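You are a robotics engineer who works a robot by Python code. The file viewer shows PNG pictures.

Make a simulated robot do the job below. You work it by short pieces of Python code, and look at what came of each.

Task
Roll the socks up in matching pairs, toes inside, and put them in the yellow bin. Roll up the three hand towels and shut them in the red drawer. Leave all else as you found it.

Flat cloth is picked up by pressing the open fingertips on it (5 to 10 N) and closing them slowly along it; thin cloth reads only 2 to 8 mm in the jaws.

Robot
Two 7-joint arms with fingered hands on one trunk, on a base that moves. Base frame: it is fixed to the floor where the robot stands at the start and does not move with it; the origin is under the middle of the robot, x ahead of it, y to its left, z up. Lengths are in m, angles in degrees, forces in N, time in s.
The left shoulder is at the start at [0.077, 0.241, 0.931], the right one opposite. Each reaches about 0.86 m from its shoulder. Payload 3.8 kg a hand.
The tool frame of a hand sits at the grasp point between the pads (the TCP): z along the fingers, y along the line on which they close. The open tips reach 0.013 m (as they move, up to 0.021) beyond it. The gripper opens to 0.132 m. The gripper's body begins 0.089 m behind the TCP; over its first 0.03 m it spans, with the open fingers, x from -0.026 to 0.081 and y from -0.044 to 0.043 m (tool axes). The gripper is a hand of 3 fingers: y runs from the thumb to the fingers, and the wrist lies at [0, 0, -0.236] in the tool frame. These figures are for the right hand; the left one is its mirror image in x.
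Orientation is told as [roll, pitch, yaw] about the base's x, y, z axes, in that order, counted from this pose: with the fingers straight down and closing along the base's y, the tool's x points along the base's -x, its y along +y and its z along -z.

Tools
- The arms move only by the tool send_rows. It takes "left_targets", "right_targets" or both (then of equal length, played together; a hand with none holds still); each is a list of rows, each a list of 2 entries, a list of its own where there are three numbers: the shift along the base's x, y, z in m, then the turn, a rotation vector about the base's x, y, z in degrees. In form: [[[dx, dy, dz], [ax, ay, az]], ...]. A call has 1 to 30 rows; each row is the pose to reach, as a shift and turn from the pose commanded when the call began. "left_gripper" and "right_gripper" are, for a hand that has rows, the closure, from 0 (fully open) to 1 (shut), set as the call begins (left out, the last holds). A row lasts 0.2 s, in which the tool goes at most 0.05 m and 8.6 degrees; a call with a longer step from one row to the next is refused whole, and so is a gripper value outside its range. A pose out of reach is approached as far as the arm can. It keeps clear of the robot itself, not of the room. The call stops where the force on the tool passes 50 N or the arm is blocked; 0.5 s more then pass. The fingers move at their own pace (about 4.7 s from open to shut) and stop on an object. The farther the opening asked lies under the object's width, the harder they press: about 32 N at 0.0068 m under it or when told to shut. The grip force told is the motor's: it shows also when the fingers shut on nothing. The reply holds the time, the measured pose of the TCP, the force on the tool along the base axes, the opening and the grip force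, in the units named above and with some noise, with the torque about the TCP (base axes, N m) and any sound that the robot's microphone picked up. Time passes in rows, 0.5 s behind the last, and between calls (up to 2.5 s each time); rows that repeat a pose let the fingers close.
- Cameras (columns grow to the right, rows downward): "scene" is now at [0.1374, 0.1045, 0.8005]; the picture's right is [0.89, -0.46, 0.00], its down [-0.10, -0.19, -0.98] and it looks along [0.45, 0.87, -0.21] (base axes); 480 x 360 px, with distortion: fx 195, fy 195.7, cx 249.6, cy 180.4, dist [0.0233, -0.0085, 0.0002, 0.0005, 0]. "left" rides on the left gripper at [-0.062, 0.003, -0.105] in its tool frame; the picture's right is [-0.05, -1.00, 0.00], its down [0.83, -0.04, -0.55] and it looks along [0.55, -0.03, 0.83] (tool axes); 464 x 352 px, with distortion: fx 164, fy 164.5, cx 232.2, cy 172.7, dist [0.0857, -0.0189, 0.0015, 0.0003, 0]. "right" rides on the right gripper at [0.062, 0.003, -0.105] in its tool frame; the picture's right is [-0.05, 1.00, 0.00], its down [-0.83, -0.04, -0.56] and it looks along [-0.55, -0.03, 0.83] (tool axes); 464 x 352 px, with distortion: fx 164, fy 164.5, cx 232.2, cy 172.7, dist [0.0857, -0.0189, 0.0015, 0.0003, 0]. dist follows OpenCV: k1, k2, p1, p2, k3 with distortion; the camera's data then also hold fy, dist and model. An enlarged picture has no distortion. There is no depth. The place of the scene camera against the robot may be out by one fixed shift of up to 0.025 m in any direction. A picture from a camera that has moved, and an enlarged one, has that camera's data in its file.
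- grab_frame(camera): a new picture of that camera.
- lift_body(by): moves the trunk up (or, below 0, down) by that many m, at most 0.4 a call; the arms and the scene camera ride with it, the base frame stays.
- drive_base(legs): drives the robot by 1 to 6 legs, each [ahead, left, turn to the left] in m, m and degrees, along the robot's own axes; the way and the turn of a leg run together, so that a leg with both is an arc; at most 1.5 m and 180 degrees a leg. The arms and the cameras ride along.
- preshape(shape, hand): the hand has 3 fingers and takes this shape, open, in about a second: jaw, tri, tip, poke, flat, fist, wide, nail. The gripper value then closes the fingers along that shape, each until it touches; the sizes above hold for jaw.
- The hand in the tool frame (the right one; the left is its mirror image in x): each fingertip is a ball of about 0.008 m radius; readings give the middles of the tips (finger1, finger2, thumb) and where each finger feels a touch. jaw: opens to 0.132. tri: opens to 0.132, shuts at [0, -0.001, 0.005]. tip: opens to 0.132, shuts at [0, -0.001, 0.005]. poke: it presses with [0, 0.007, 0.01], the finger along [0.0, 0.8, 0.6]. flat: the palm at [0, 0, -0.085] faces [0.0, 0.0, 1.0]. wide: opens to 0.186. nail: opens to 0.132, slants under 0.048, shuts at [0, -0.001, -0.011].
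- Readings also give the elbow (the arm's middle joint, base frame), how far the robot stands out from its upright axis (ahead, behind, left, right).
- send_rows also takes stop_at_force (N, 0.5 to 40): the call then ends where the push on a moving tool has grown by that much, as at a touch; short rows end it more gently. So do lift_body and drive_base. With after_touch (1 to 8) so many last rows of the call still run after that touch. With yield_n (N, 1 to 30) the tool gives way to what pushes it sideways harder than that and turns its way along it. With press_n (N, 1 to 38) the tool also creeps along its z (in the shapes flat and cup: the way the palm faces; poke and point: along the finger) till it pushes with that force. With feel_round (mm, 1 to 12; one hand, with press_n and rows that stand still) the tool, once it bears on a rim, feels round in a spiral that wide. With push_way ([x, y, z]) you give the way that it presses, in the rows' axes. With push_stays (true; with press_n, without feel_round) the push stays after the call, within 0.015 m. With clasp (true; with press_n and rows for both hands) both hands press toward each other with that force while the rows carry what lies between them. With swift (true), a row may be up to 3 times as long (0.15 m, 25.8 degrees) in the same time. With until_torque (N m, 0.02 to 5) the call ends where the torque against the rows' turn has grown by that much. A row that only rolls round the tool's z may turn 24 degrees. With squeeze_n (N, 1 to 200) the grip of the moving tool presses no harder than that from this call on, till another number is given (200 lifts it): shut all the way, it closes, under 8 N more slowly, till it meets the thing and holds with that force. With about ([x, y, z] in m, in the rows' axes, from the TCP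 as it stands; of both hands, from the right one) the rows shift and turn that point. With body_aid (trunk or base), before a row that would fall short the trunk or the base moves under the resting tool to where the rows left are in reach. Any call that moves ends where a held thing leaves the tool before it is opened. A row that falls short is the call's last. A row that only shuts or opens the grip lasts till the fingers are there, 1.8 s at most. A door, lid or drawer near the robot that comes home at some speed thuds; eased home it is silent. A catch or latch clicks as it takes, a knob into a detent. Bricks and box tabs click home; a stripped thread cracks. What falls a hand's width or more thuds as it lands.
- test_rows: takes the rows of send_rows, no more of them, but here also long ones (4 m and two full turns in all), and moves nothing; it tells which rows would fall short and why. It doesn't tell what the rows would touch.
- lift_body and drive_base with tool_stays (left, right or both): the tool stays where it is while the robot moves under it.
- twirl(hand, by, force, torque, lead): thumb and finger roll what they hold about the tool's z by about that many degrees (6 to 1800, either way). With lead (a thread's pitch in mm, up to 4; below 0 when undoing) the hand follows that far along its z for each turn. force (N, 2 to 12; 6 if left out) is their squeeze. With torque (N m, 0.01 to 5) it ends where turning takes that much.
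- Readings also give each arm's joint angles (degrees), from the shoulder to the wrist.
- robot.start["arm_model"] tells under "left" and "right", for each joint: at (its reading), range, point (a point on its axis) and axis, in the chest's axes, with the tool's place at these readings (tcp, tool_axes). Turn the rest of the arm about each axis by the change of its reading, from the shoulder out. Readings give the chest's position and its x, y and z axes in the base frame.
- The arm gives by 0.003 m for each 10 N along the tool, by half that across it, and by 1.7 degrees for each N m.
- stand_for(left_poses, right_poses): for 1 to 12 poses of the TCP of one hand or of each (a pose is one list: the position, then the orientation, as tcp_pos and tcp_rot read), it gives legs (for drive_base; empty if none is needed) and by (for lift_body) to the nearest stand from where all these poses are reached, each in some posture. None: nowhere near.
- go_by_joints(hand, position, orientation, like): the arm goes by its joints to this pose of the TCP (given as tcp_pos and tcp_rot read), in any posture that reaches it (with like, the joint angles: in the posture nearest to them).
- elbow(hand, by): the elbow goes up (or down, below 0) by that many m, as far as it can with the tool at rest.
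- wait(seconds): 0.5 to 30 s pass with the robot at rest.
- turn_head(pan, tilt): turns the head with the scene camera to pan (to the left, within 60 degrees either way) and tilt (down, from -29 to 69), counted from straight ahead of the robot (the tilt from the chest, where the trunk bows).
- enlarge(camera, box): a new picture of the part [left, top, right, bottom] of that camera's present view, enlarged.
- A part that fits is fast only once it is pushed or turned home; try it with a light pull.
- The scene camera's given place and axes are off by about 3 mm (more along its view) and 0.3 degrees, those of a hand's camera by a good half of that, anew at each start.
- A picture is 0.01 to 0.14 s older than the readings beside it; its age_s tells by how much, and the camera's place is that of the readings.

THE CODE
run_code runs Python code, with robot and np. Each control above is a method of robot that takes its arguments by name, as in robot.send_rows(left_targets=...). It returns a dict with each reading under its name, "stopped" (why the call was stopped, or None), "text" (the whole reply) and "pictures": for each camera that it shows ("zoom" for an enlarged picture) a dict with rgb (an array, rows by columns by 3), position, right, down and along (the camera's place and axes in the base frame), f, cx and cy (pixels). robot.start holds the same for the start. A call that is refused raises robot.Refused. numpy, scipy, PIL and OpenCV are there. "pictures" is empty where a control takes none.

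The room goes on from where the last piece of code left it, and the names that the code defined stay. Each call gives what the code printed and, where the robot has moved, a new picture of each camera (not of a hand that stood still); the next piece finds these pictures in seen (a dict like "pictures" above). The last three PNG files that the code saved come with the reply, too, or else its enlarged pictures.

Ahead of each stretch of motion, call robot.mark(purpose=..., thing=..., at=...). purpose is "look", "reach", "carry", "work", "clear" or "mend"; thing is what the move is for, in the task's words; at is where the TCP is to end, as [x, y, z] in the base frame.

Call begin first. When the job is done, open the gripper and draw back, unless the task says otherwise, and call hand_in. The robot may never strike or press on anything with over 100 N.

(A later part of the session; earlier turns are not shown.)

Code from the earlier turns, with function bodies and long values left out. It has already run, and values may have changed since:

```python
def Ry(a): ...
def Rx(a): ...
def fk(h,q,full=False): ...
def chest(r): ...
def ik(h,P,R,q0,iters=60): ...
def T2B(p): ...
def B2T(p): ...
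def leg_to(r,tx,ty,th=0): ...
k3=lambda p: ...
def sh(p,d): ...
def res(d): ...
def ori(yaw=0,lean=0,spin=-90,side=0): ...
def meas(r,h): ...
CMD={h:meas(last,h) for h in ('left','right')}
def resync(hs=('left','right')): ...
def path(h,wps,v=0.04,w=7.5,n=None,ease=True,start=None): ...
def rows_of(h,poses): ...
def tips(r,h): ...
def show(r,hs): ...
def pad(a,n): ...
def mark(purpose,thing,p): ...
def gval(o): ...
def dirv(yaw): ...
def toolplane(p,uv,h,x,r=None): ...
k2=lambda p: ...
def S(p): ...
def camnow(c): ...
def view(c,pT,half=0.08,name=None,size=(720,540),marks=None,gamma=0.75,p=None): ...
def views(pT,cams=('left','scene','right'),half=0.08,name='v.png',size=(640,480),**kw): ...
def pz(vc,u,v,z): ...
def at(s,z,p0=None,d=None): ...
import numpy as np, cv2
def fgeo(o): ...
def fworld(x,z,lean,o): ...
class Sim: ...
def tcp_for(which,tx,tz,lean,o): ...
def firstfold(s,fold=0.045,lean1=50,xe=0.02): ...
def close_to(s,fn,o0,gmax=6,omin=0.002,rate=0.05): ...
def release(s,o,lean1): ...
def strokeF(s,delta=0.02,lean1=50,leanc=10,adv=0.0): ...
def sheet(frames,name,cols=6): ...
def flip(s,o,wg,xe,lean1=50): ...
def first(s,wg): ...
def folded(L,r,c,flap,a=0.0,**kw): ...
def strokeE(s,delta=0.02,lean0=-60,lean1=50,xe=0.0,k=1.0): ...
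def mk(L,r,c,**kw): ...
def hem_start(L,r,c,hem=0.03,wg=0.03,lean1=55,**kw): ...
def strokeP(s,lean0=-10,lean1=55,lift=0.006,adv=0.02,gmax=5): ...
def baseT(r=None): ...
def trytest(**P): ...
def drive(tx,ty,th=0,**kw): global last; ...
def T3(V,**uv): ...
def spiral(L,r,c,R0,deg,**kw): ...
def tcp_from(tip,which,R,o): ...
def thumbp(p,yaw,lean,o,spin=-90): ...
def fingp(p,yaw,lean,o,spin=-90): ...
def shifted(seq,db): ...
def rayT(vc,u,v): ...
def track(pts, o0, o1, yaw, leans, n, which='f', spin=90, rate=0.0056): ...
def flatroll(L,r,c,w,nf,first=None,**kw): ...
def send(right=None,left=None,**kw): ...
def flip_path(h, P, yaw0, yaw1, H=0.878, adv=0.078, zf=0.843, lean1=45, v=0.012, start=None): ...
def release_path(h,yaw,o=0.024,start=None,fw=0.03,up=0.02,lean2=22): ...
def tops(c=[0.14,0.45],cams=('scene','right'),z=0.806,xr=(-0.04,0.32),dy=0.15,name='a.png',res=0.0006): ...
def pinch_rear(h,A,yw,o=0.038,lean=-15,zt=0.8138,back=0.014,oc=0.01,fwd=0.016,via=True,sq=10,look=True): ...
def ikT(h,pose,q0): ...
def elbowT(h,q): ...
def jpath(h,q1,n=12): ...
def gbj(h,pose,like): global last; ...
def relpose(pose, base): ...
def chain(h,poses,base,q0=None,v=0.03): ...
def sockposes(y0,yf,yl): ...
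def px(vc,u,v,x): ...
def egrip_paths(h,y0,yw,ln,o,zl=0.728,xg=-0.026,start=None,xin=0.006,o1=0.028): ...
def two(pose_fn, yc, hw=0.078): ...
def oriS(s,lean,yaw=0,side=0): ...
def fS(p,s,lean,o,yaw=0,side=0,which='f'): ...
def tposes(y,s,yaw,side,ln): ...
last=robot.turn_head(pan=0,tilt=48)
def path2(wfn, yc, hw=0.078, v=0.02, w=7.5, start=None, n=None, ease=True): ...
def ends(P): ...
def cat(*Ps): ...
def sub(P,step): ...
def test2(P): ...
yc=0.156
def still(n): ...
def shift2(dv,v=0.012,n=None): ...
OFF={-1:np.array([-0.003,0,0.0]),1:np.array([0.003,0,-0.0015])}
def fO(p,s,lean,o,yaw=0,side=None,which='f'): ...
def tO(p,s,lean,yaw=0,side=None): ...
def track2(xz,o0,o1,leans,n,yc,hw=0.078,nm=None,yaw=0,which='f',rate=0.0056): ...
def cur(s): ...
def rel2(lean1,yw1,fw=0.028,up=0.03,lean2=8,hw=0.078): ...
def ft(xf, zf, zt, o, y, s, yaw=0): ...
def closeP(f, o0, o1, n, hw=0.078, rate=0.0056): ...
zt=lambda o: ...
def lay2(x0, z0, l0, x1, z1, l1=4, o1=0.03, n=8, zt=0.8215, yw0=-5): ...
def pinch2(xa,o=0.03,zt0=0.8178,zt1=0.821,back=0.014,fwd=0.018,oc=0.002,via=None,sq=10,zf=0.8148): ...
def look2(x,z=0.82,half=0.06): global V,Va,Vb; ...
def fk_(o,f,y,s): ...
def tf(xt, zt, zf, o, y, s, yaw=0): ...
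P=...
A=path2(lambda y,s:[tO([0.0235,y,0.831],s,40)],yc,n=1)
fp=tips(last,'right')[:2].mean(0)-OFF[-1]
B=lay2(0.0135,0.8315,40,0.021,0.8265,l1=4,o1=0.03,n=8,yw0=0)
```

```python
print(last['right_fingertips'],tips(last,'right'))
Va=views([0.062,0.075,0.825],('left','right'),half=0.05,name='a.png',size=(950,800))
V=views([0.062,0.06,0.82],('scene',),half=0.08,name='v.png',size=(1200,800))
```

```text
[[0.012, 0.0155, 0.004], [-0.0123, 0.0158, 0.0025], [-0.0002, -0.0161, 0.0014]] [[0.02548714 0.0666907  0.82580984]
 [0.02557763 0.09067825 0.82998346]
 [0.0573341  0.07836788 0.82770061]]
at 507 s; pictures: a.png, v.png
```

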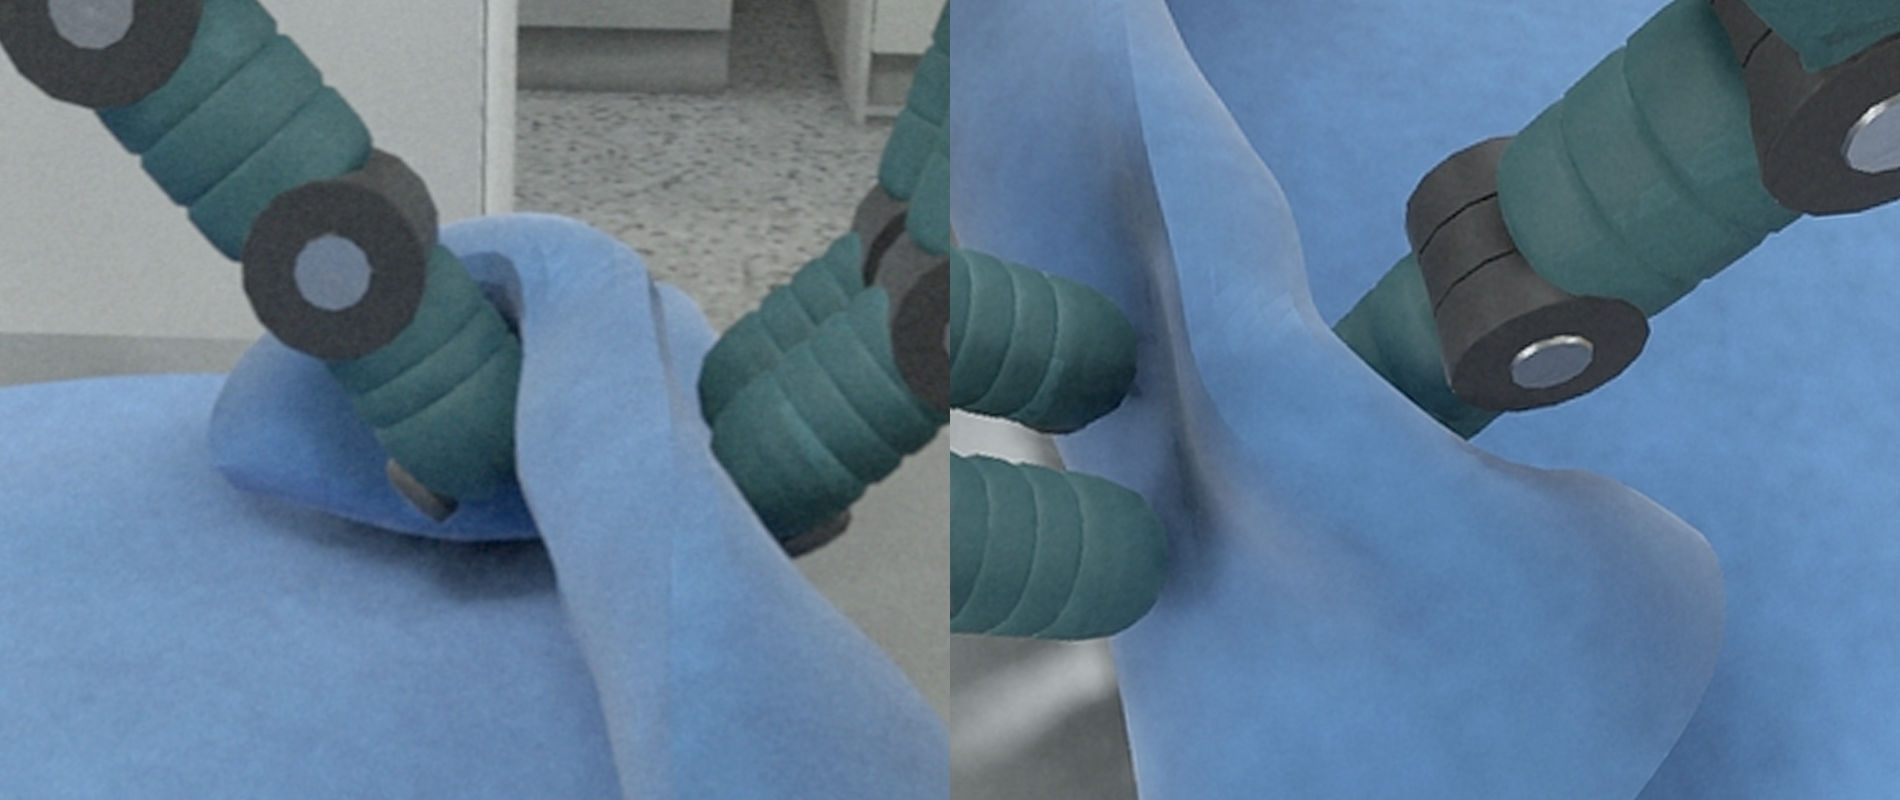

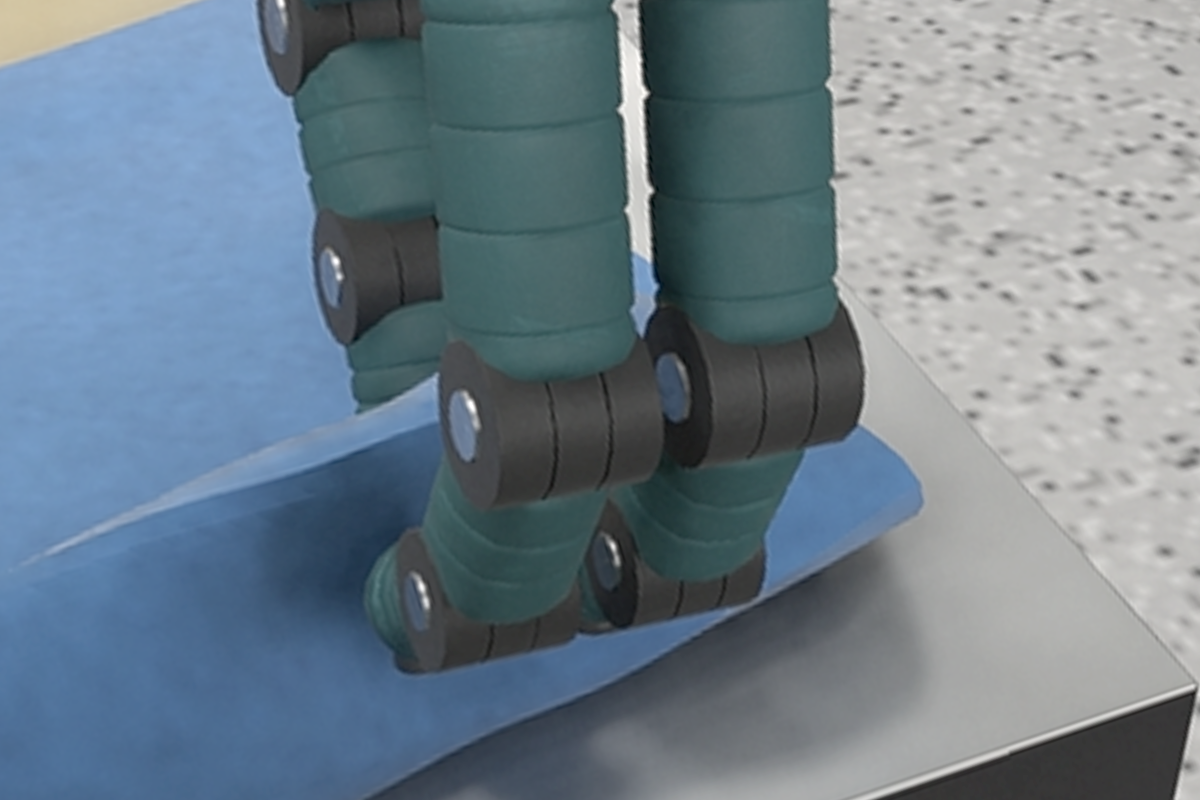

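```python
mark('mend','blue hand towel',[0.041,0.078,0.835])
PR=path('right',[tO([0.042,0.078,0.834],-1,4)],n=6)
r=send(right=PR,rg=gval(0.055))
print(r['right_fingertips'])
Va=views([0.05,0.075,0.825],('left','right'),half=0.06,name='a.png',size=(950,800))
```

```text
right T [0.0391 0.0787 0.8347] z-axis [-0.06  0.11 -0.99] F [-0.9  0.8  0.5] open 0.0545 grip 0.0 q [105.8, 41.7, -116.7, 98.8, 108.2, -45.3, -114.2] tipz [0.8302 0.8335 0.8281]
    time: 509.5 | right joints allow a turn about the tool's z of: [320.0, -60.0]
[[0.0119, 0.0354, 0.0055], [-0.0115, 0.0348, 0.0047], [-0.0005, -0.0364, 0.0044]]
at 509 s; pictures: scene, right, a.png
```

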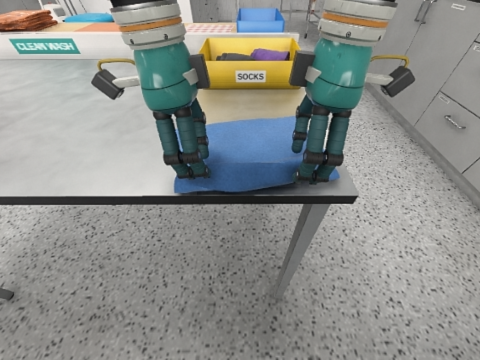

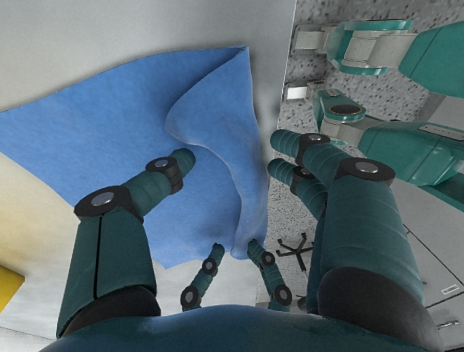

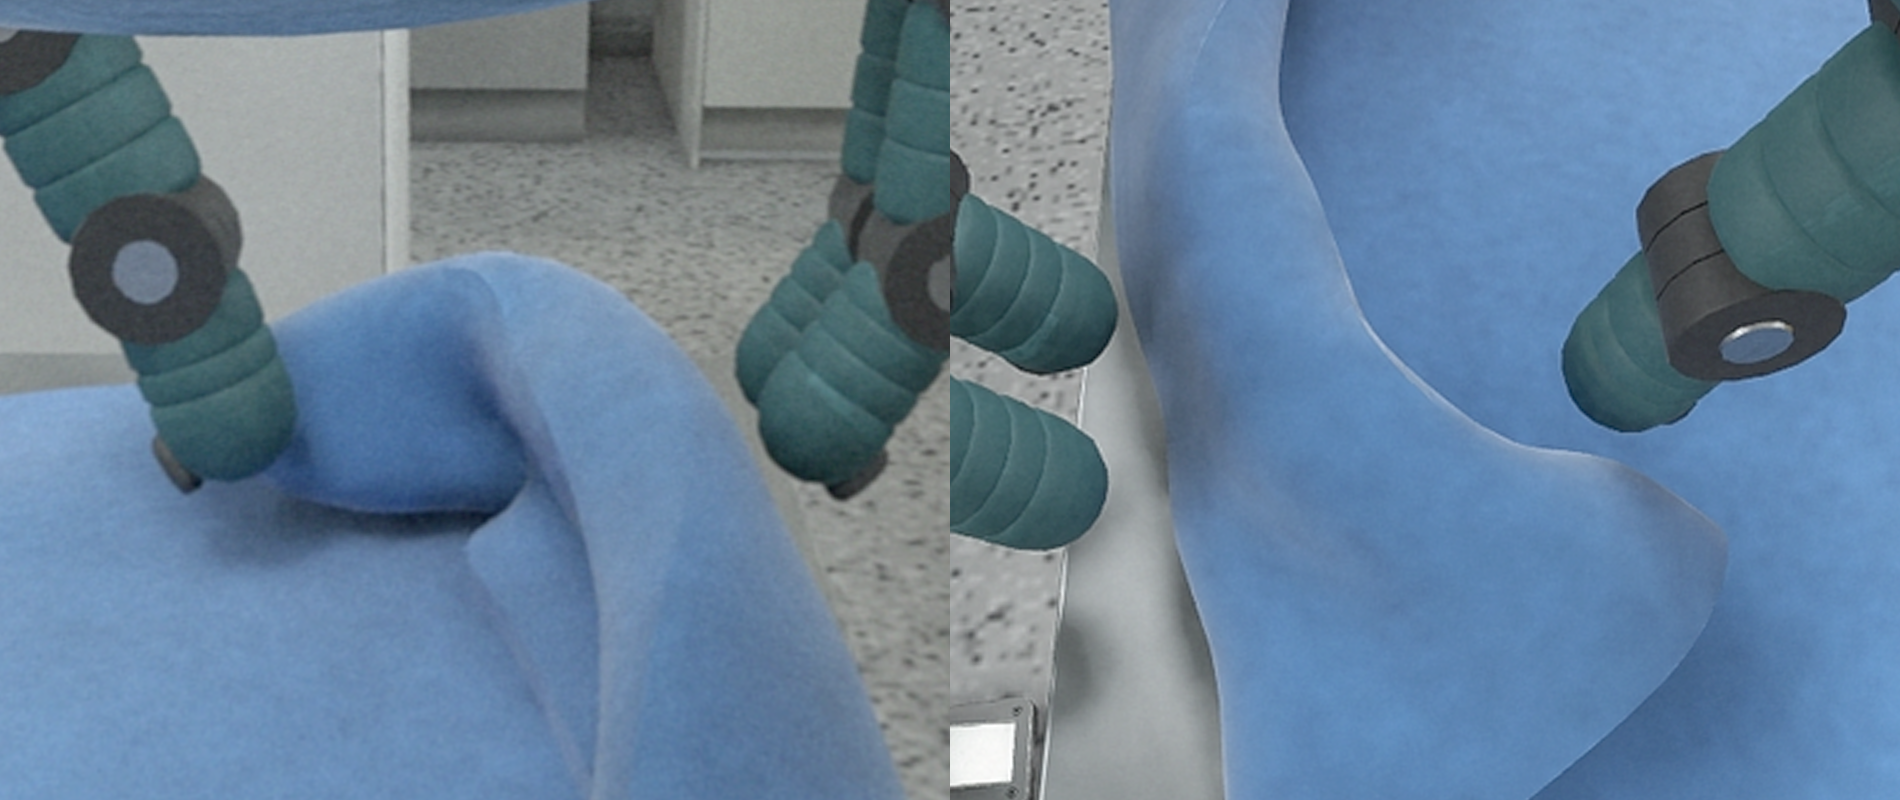

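```python
tops([0.1,0.156],cams=('scene','left','right'),z=0.812,xr=(-0.04,0.27),dy=0.16,name='v.png',res=0.0005)
Va=views([0.05,0.04,0.82],('scene','right'),half=0.07,name='a.png',size=(950,700))
Vb=views([0.035,0.156,0.82],('left','right'),half=0.07,name='b.png',size=(950,700))
```

```text
at 509 s; pictures: v.png, a.png, b.png
```

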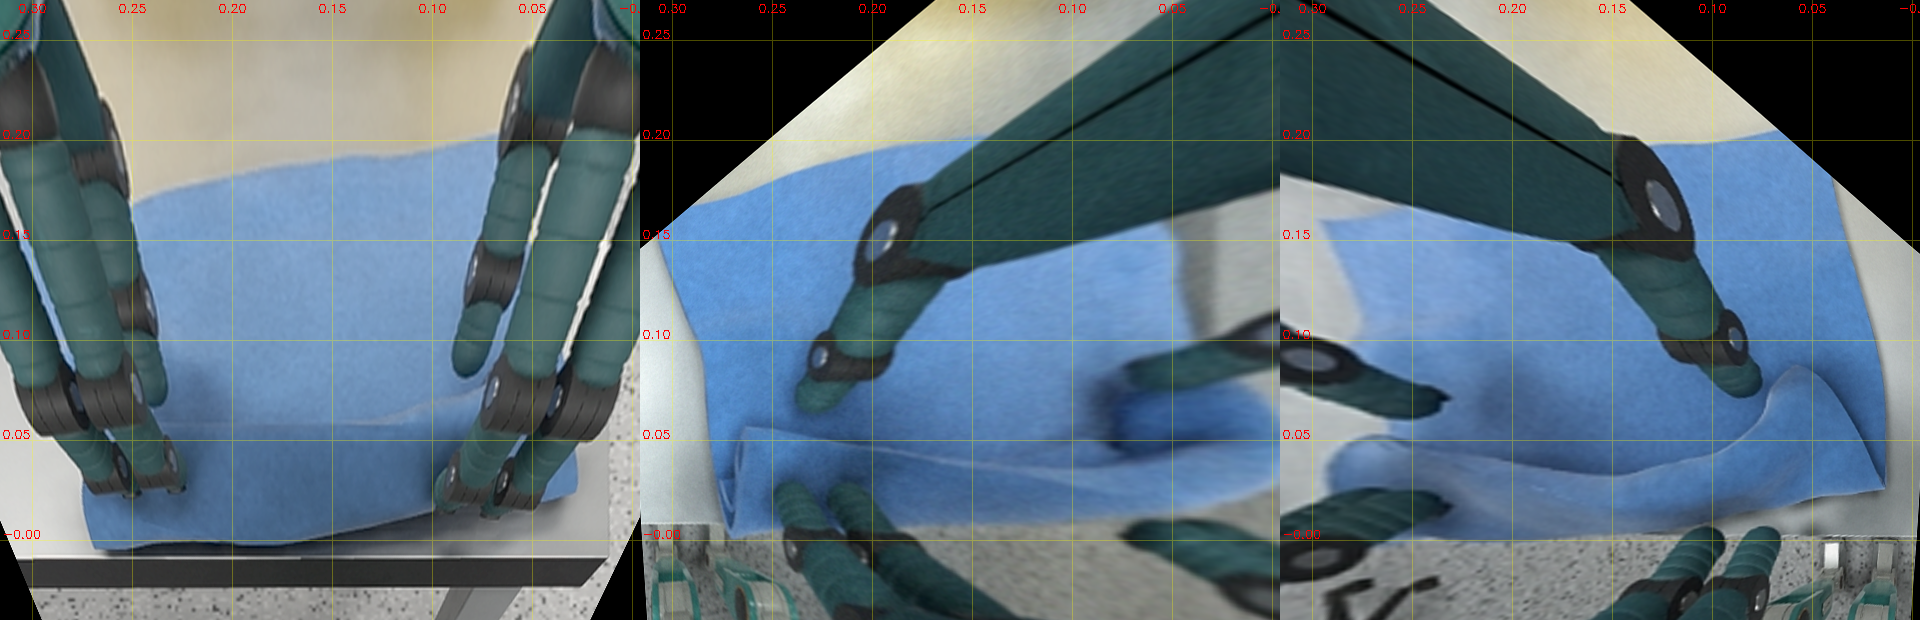

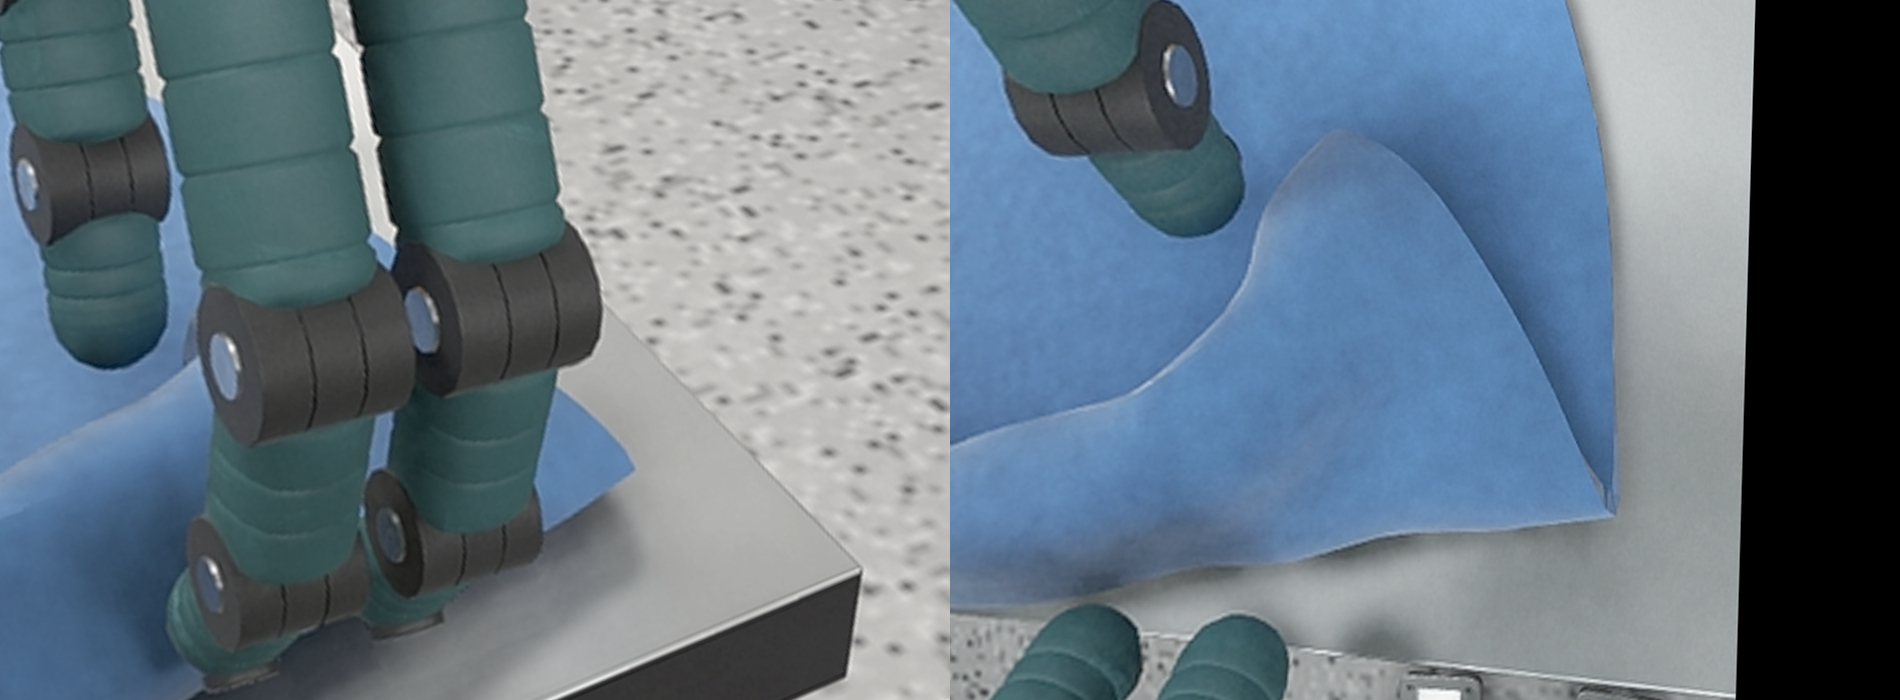

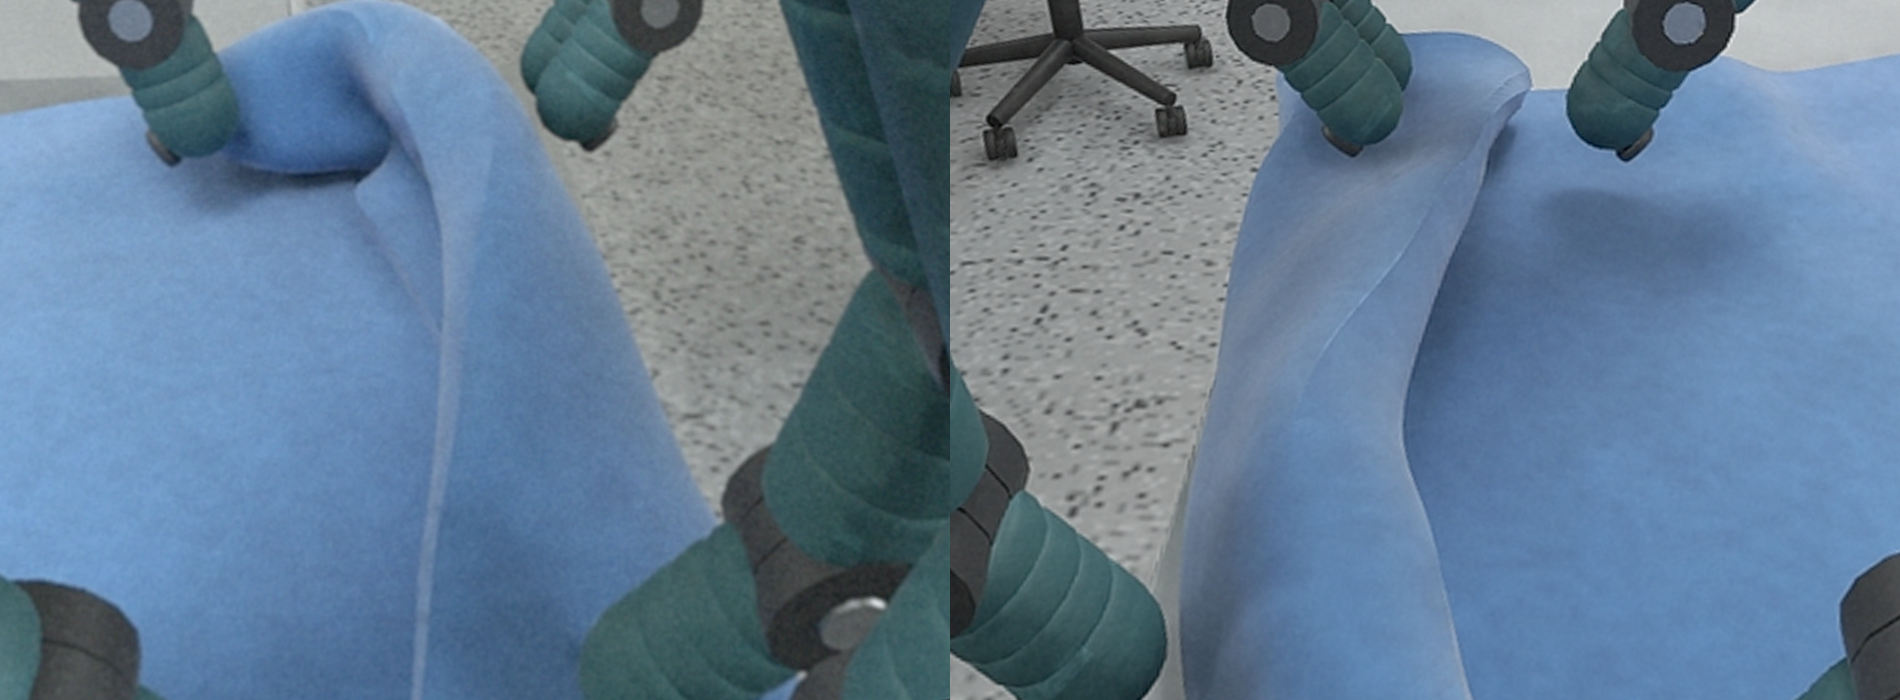

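```python
mark('work','blue hand towel',[0.03,0.088,0.835])
o=0.055;yR,yL=0.088,0.230
L0=path('left',[(CMD['left'][0]+np.array([0,0,0.012]),CMD['left'][1])],n=2)
R0=path('right',[(CMD['right'][0]+np.array([0.002,0.003,0.008]),CMD['right'][1])],n=2)
r=send(right=R0,left=L0,quiet=True)
R1=path('right',[tf(0.086,0.826,0.856,o,yR,-1),tf(0.088,0.814,0.851,o,yR,-1)],v=0.012,n=6)
L1=path('left',[tf(0.078,0.826,0.853,o,yL,1),tf(0.078,0.8135,0.848,o,yL,1)],v=0.012,n=6)
R2=path('right',[tf(0.088-0.033,0.814,0.851,o,yR,-1)],n=5,start=R1[-1])
L2=path('left',[tf(0.078-0.013,0.8135,0.848,o,yL,1)],n=5,start=L1[-1])
print(trytest(right=R1+R2,left=L1+L2))
r=send(right=R1+R2,left=L1+L2,lg=gval(o))
tops([0.1,0.156],cams=('scene','left','right'),z=0.803,xr=(-0.05,0.22),dy=0.16,name='v.png',res=0.0005)
Va=views([0.015,0.06,0.82],('left','right'),half=0.07,name='a.png',size=(950,650))
Vb=views([0.015,0.25,0.82],('right','left'),half=0.07,name='b.png',size=(950,650))
```

```text
OK
right T [0.0235 0.0885 0.8372] z-axis [-0.53  0.11 -0.84] F [-0.8  1.1  0.9] open 0.0545 grip 0.1 q [94.1, 32.2, -105.9, 68.5, 133.3, -77.4, -137.9] tipz [0.8502 0.8527 0.8143]
left T [0.0384 0.2305 0.8343] z-axis [-0.49 -0.11 -0.87] F [0.6 0.3 1.2] open 0.055 grip 0.0 q [94.6, 30.1, -106.3, 65.5, 132.9, -76.5, -138.6] tipz [0.8447 0.8488 0.8124]
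    time: 512.9 | left joints allow a turn about the tool's z of: [40.0, -320.0] | right joints allow a turn about the tool's z of: [320.0, -40.0]
at 515 s; pictures: scene, right, left, v.png, a.png, b.png
```

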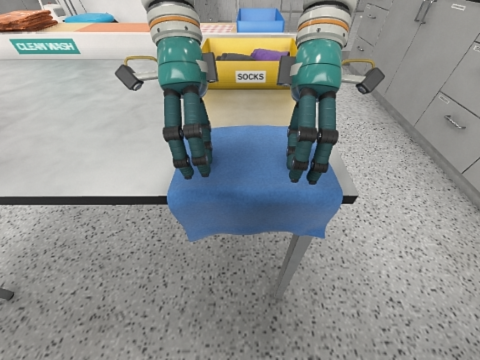

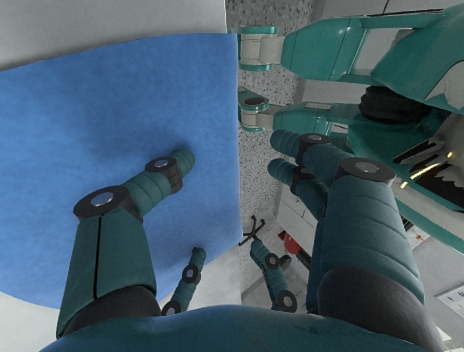

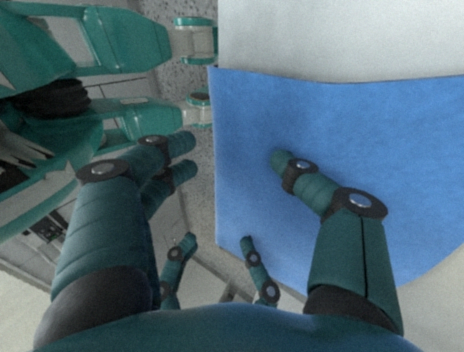

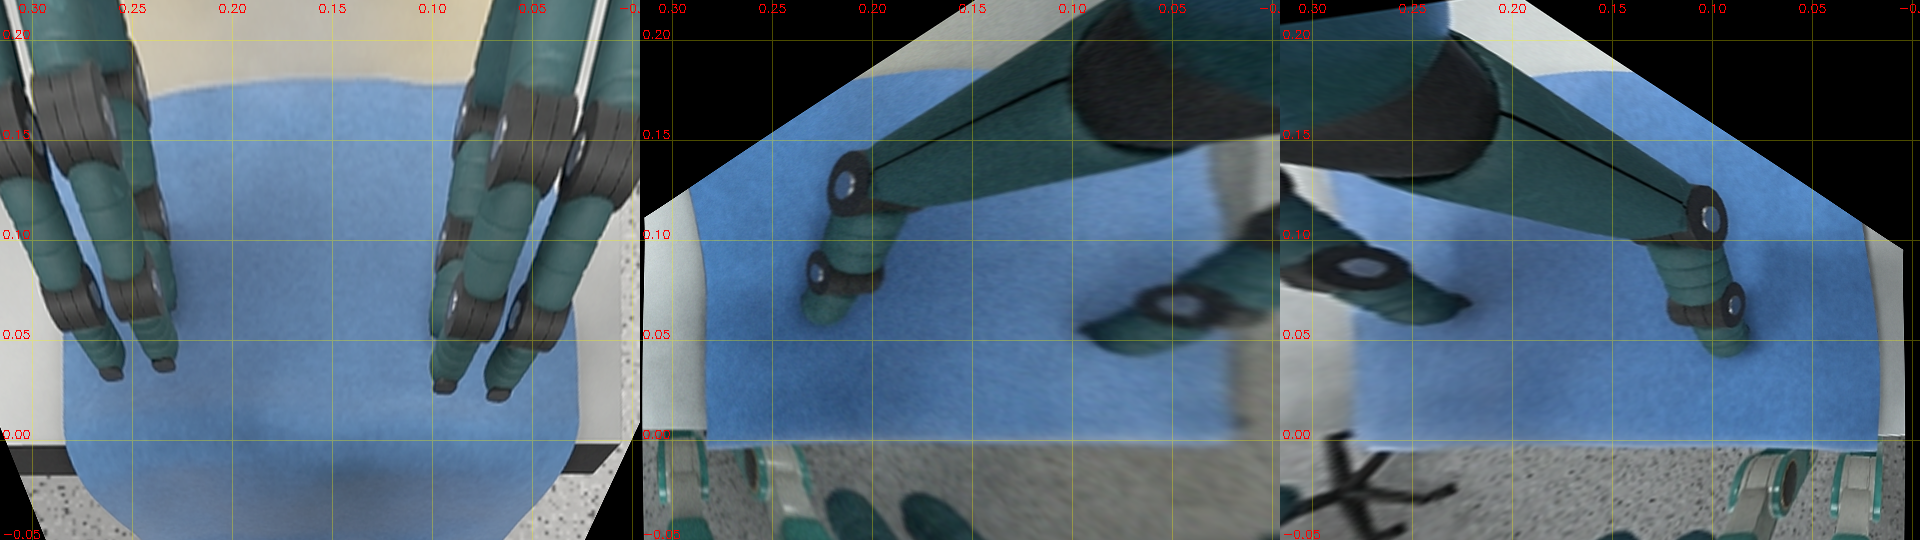

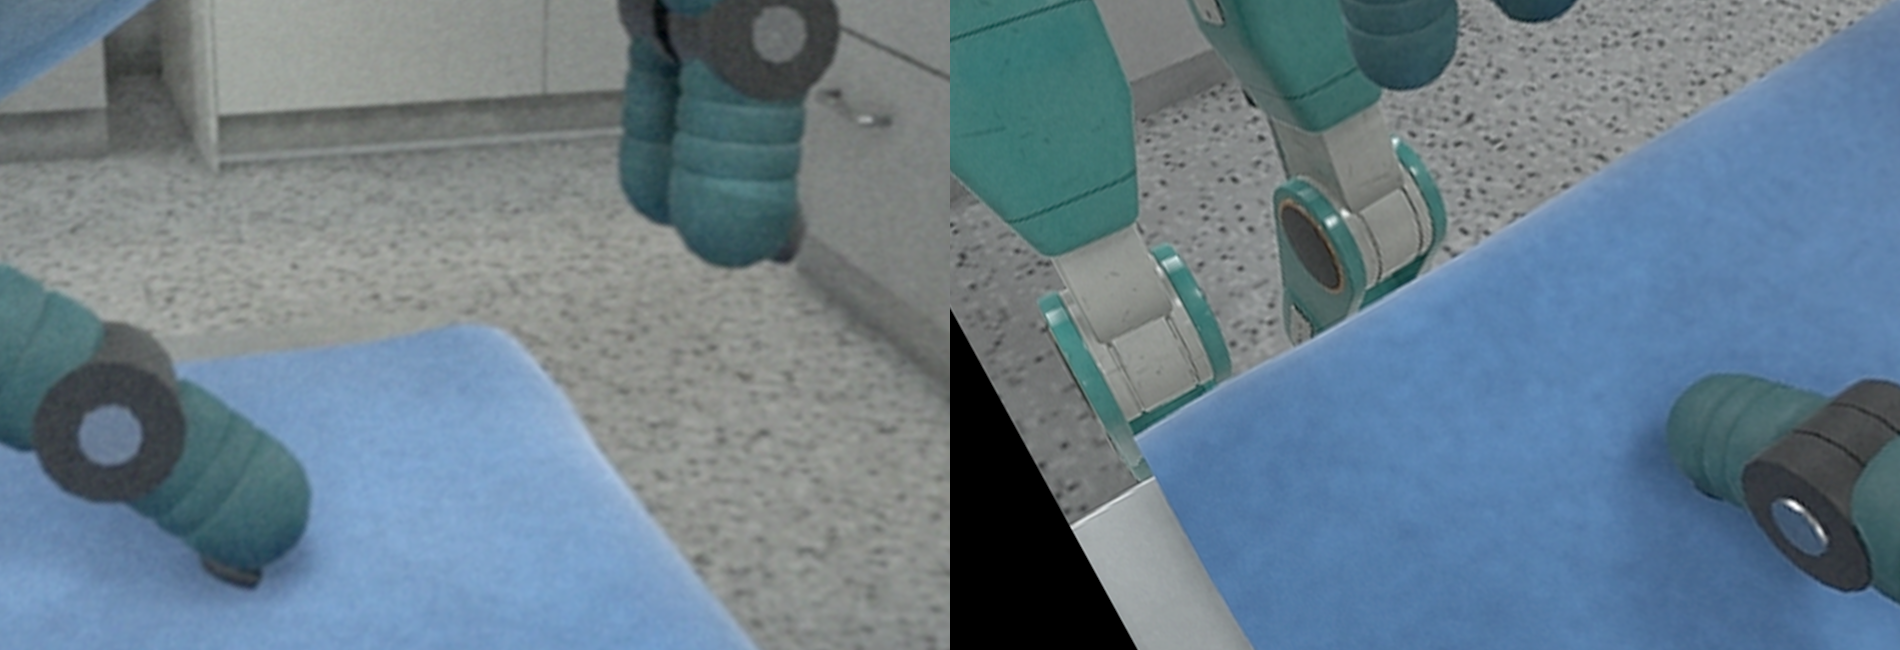

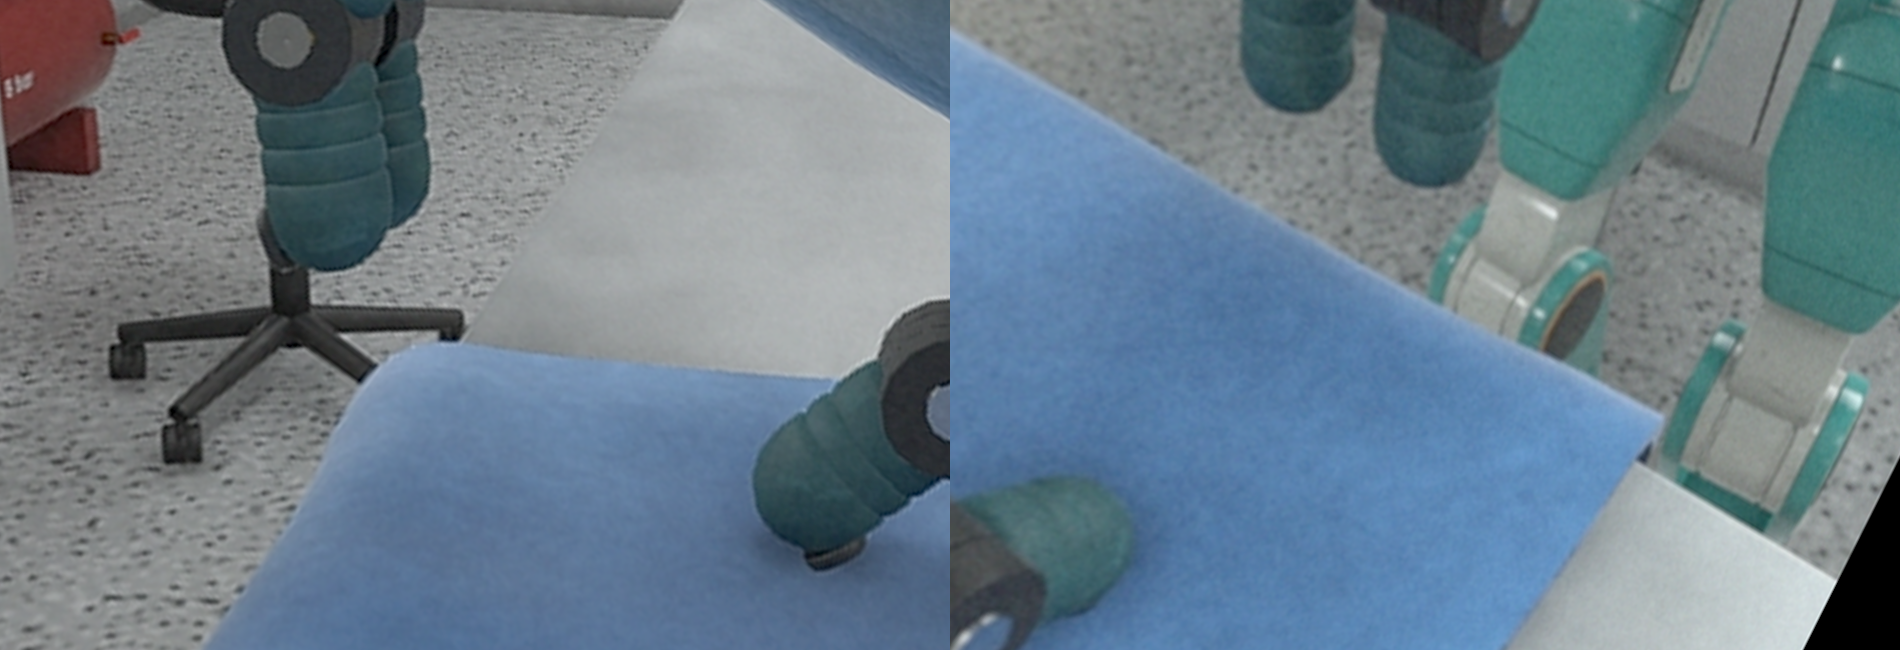

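```python
V=views([0.03,0.156,0.78],('scene',),half=0.2,name='v.png',size=(1300,1000))
tops([0.1,0.156],cams=('scene',),z=0.805,xr=(-0.05,0.25),dy=0.17,name='a.png',res=0.0004)
```

```text
at 518 s; pictures: v.png, a.png
```

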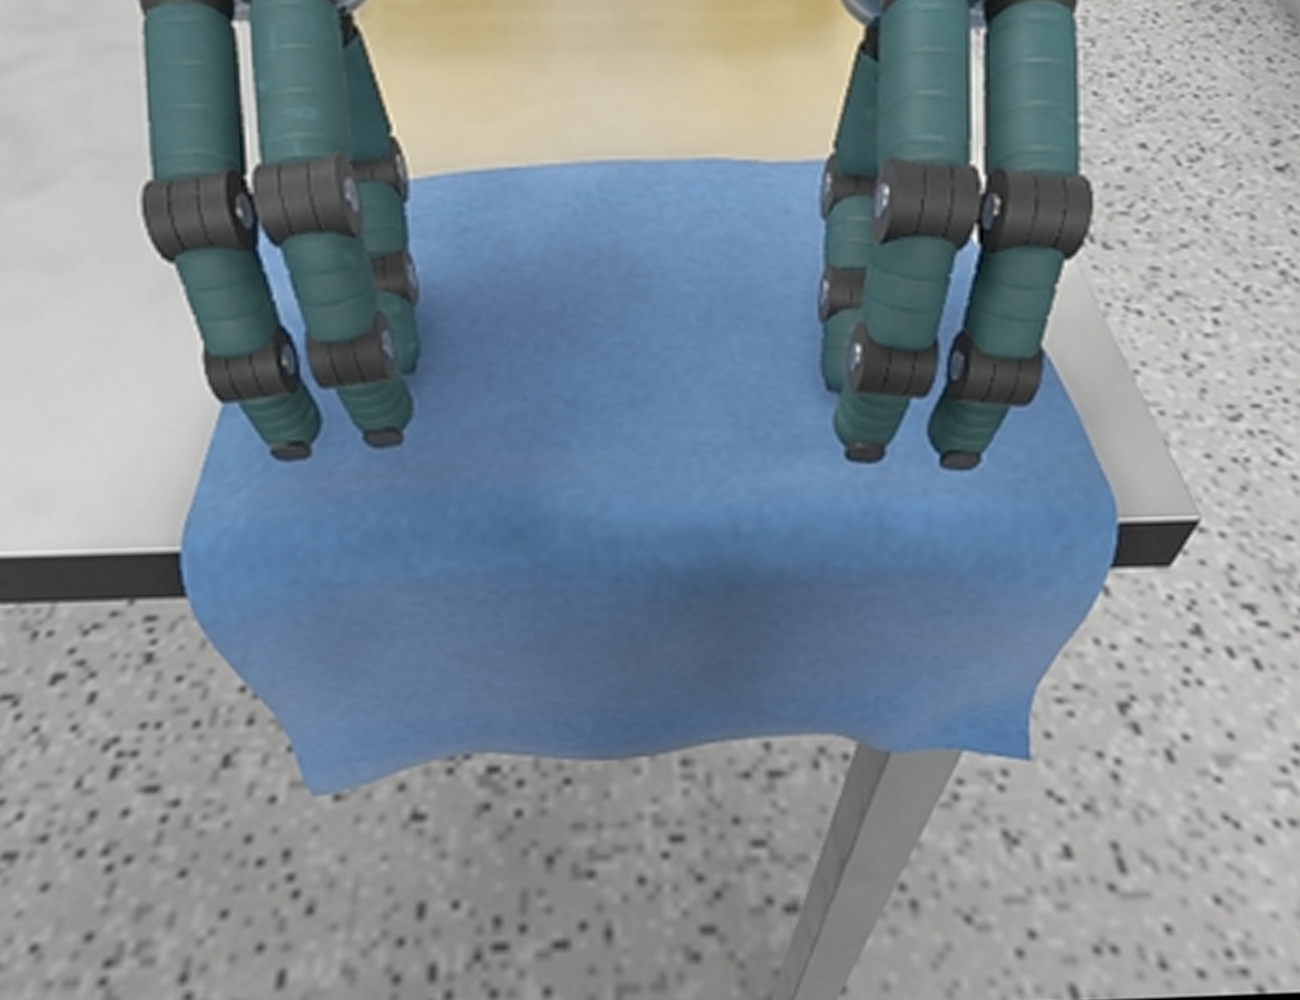

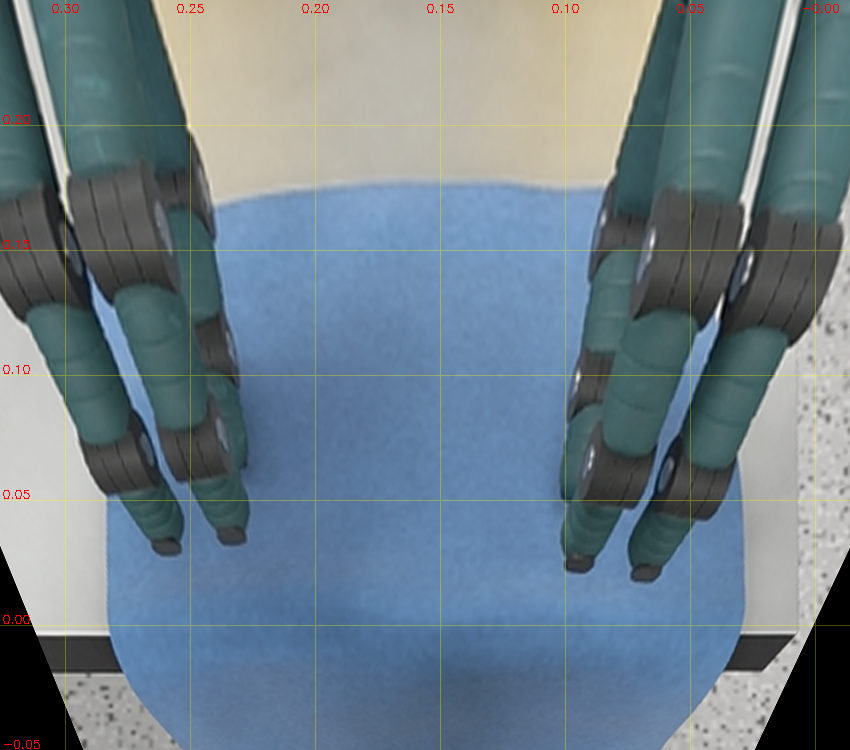

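```python
mark('mend','blue hand towel',[0.11,0.088,0.825])
o=0.055
R1=path('right',[tf(0.062,0.8132,0.848,o,yR,-1),tf(0.144,0.8128,0.826,o,yR,-1)],v=0.012,n=10)
L1=path('left',[tf(0.072,0.8128,0.846,o,yL,1),tf(0.161,0.8124,0.826,o,yL,1)],v=0.012,n=10)
print(trytest(right=R1,left=L1))
r=send(right=R1,left=L1)
V=views([0.03,0.156,0.78],('scene',),half=0.2,name='v.png',size=(1200,800))
tops([0.1,0.156],cams=('scene','left','right'),z=0.805,xr=(-0.05,0.3),dy=0.16,name='a.png',res=0.0005)
```

```text
OK
right T [0.1066 0.0883 0.8252] z-axis [-0.19  0.11 -0.98] F [-0.7  1.   3.2] open 0.0575 grip 0.0 q [97.9, 32.5, -109.4, 69.0, 122.9, -61.6, -136.5] tipz [0.8253 0.8284 0.813 ]
left T [0.1291 0.2309 0.8246] z-axis [-0.2  -0.11 -0.97] F [-0.3  0.4  4.7] open 0.058 grip 0.1 q [96.2, 28.0, -107.4, 58.6, 124.3, -66.2, -141.0] tipz [0.8238 0.8285 0.8124]
    time: 520.5 | left joints allow a turn about the tool's z of: [30.0, -330.0] | right joints allow a turn about the tool's z of: [330.0, -40.0]
at 521 s; pictures: scene, right, left, v.png, a.png
```

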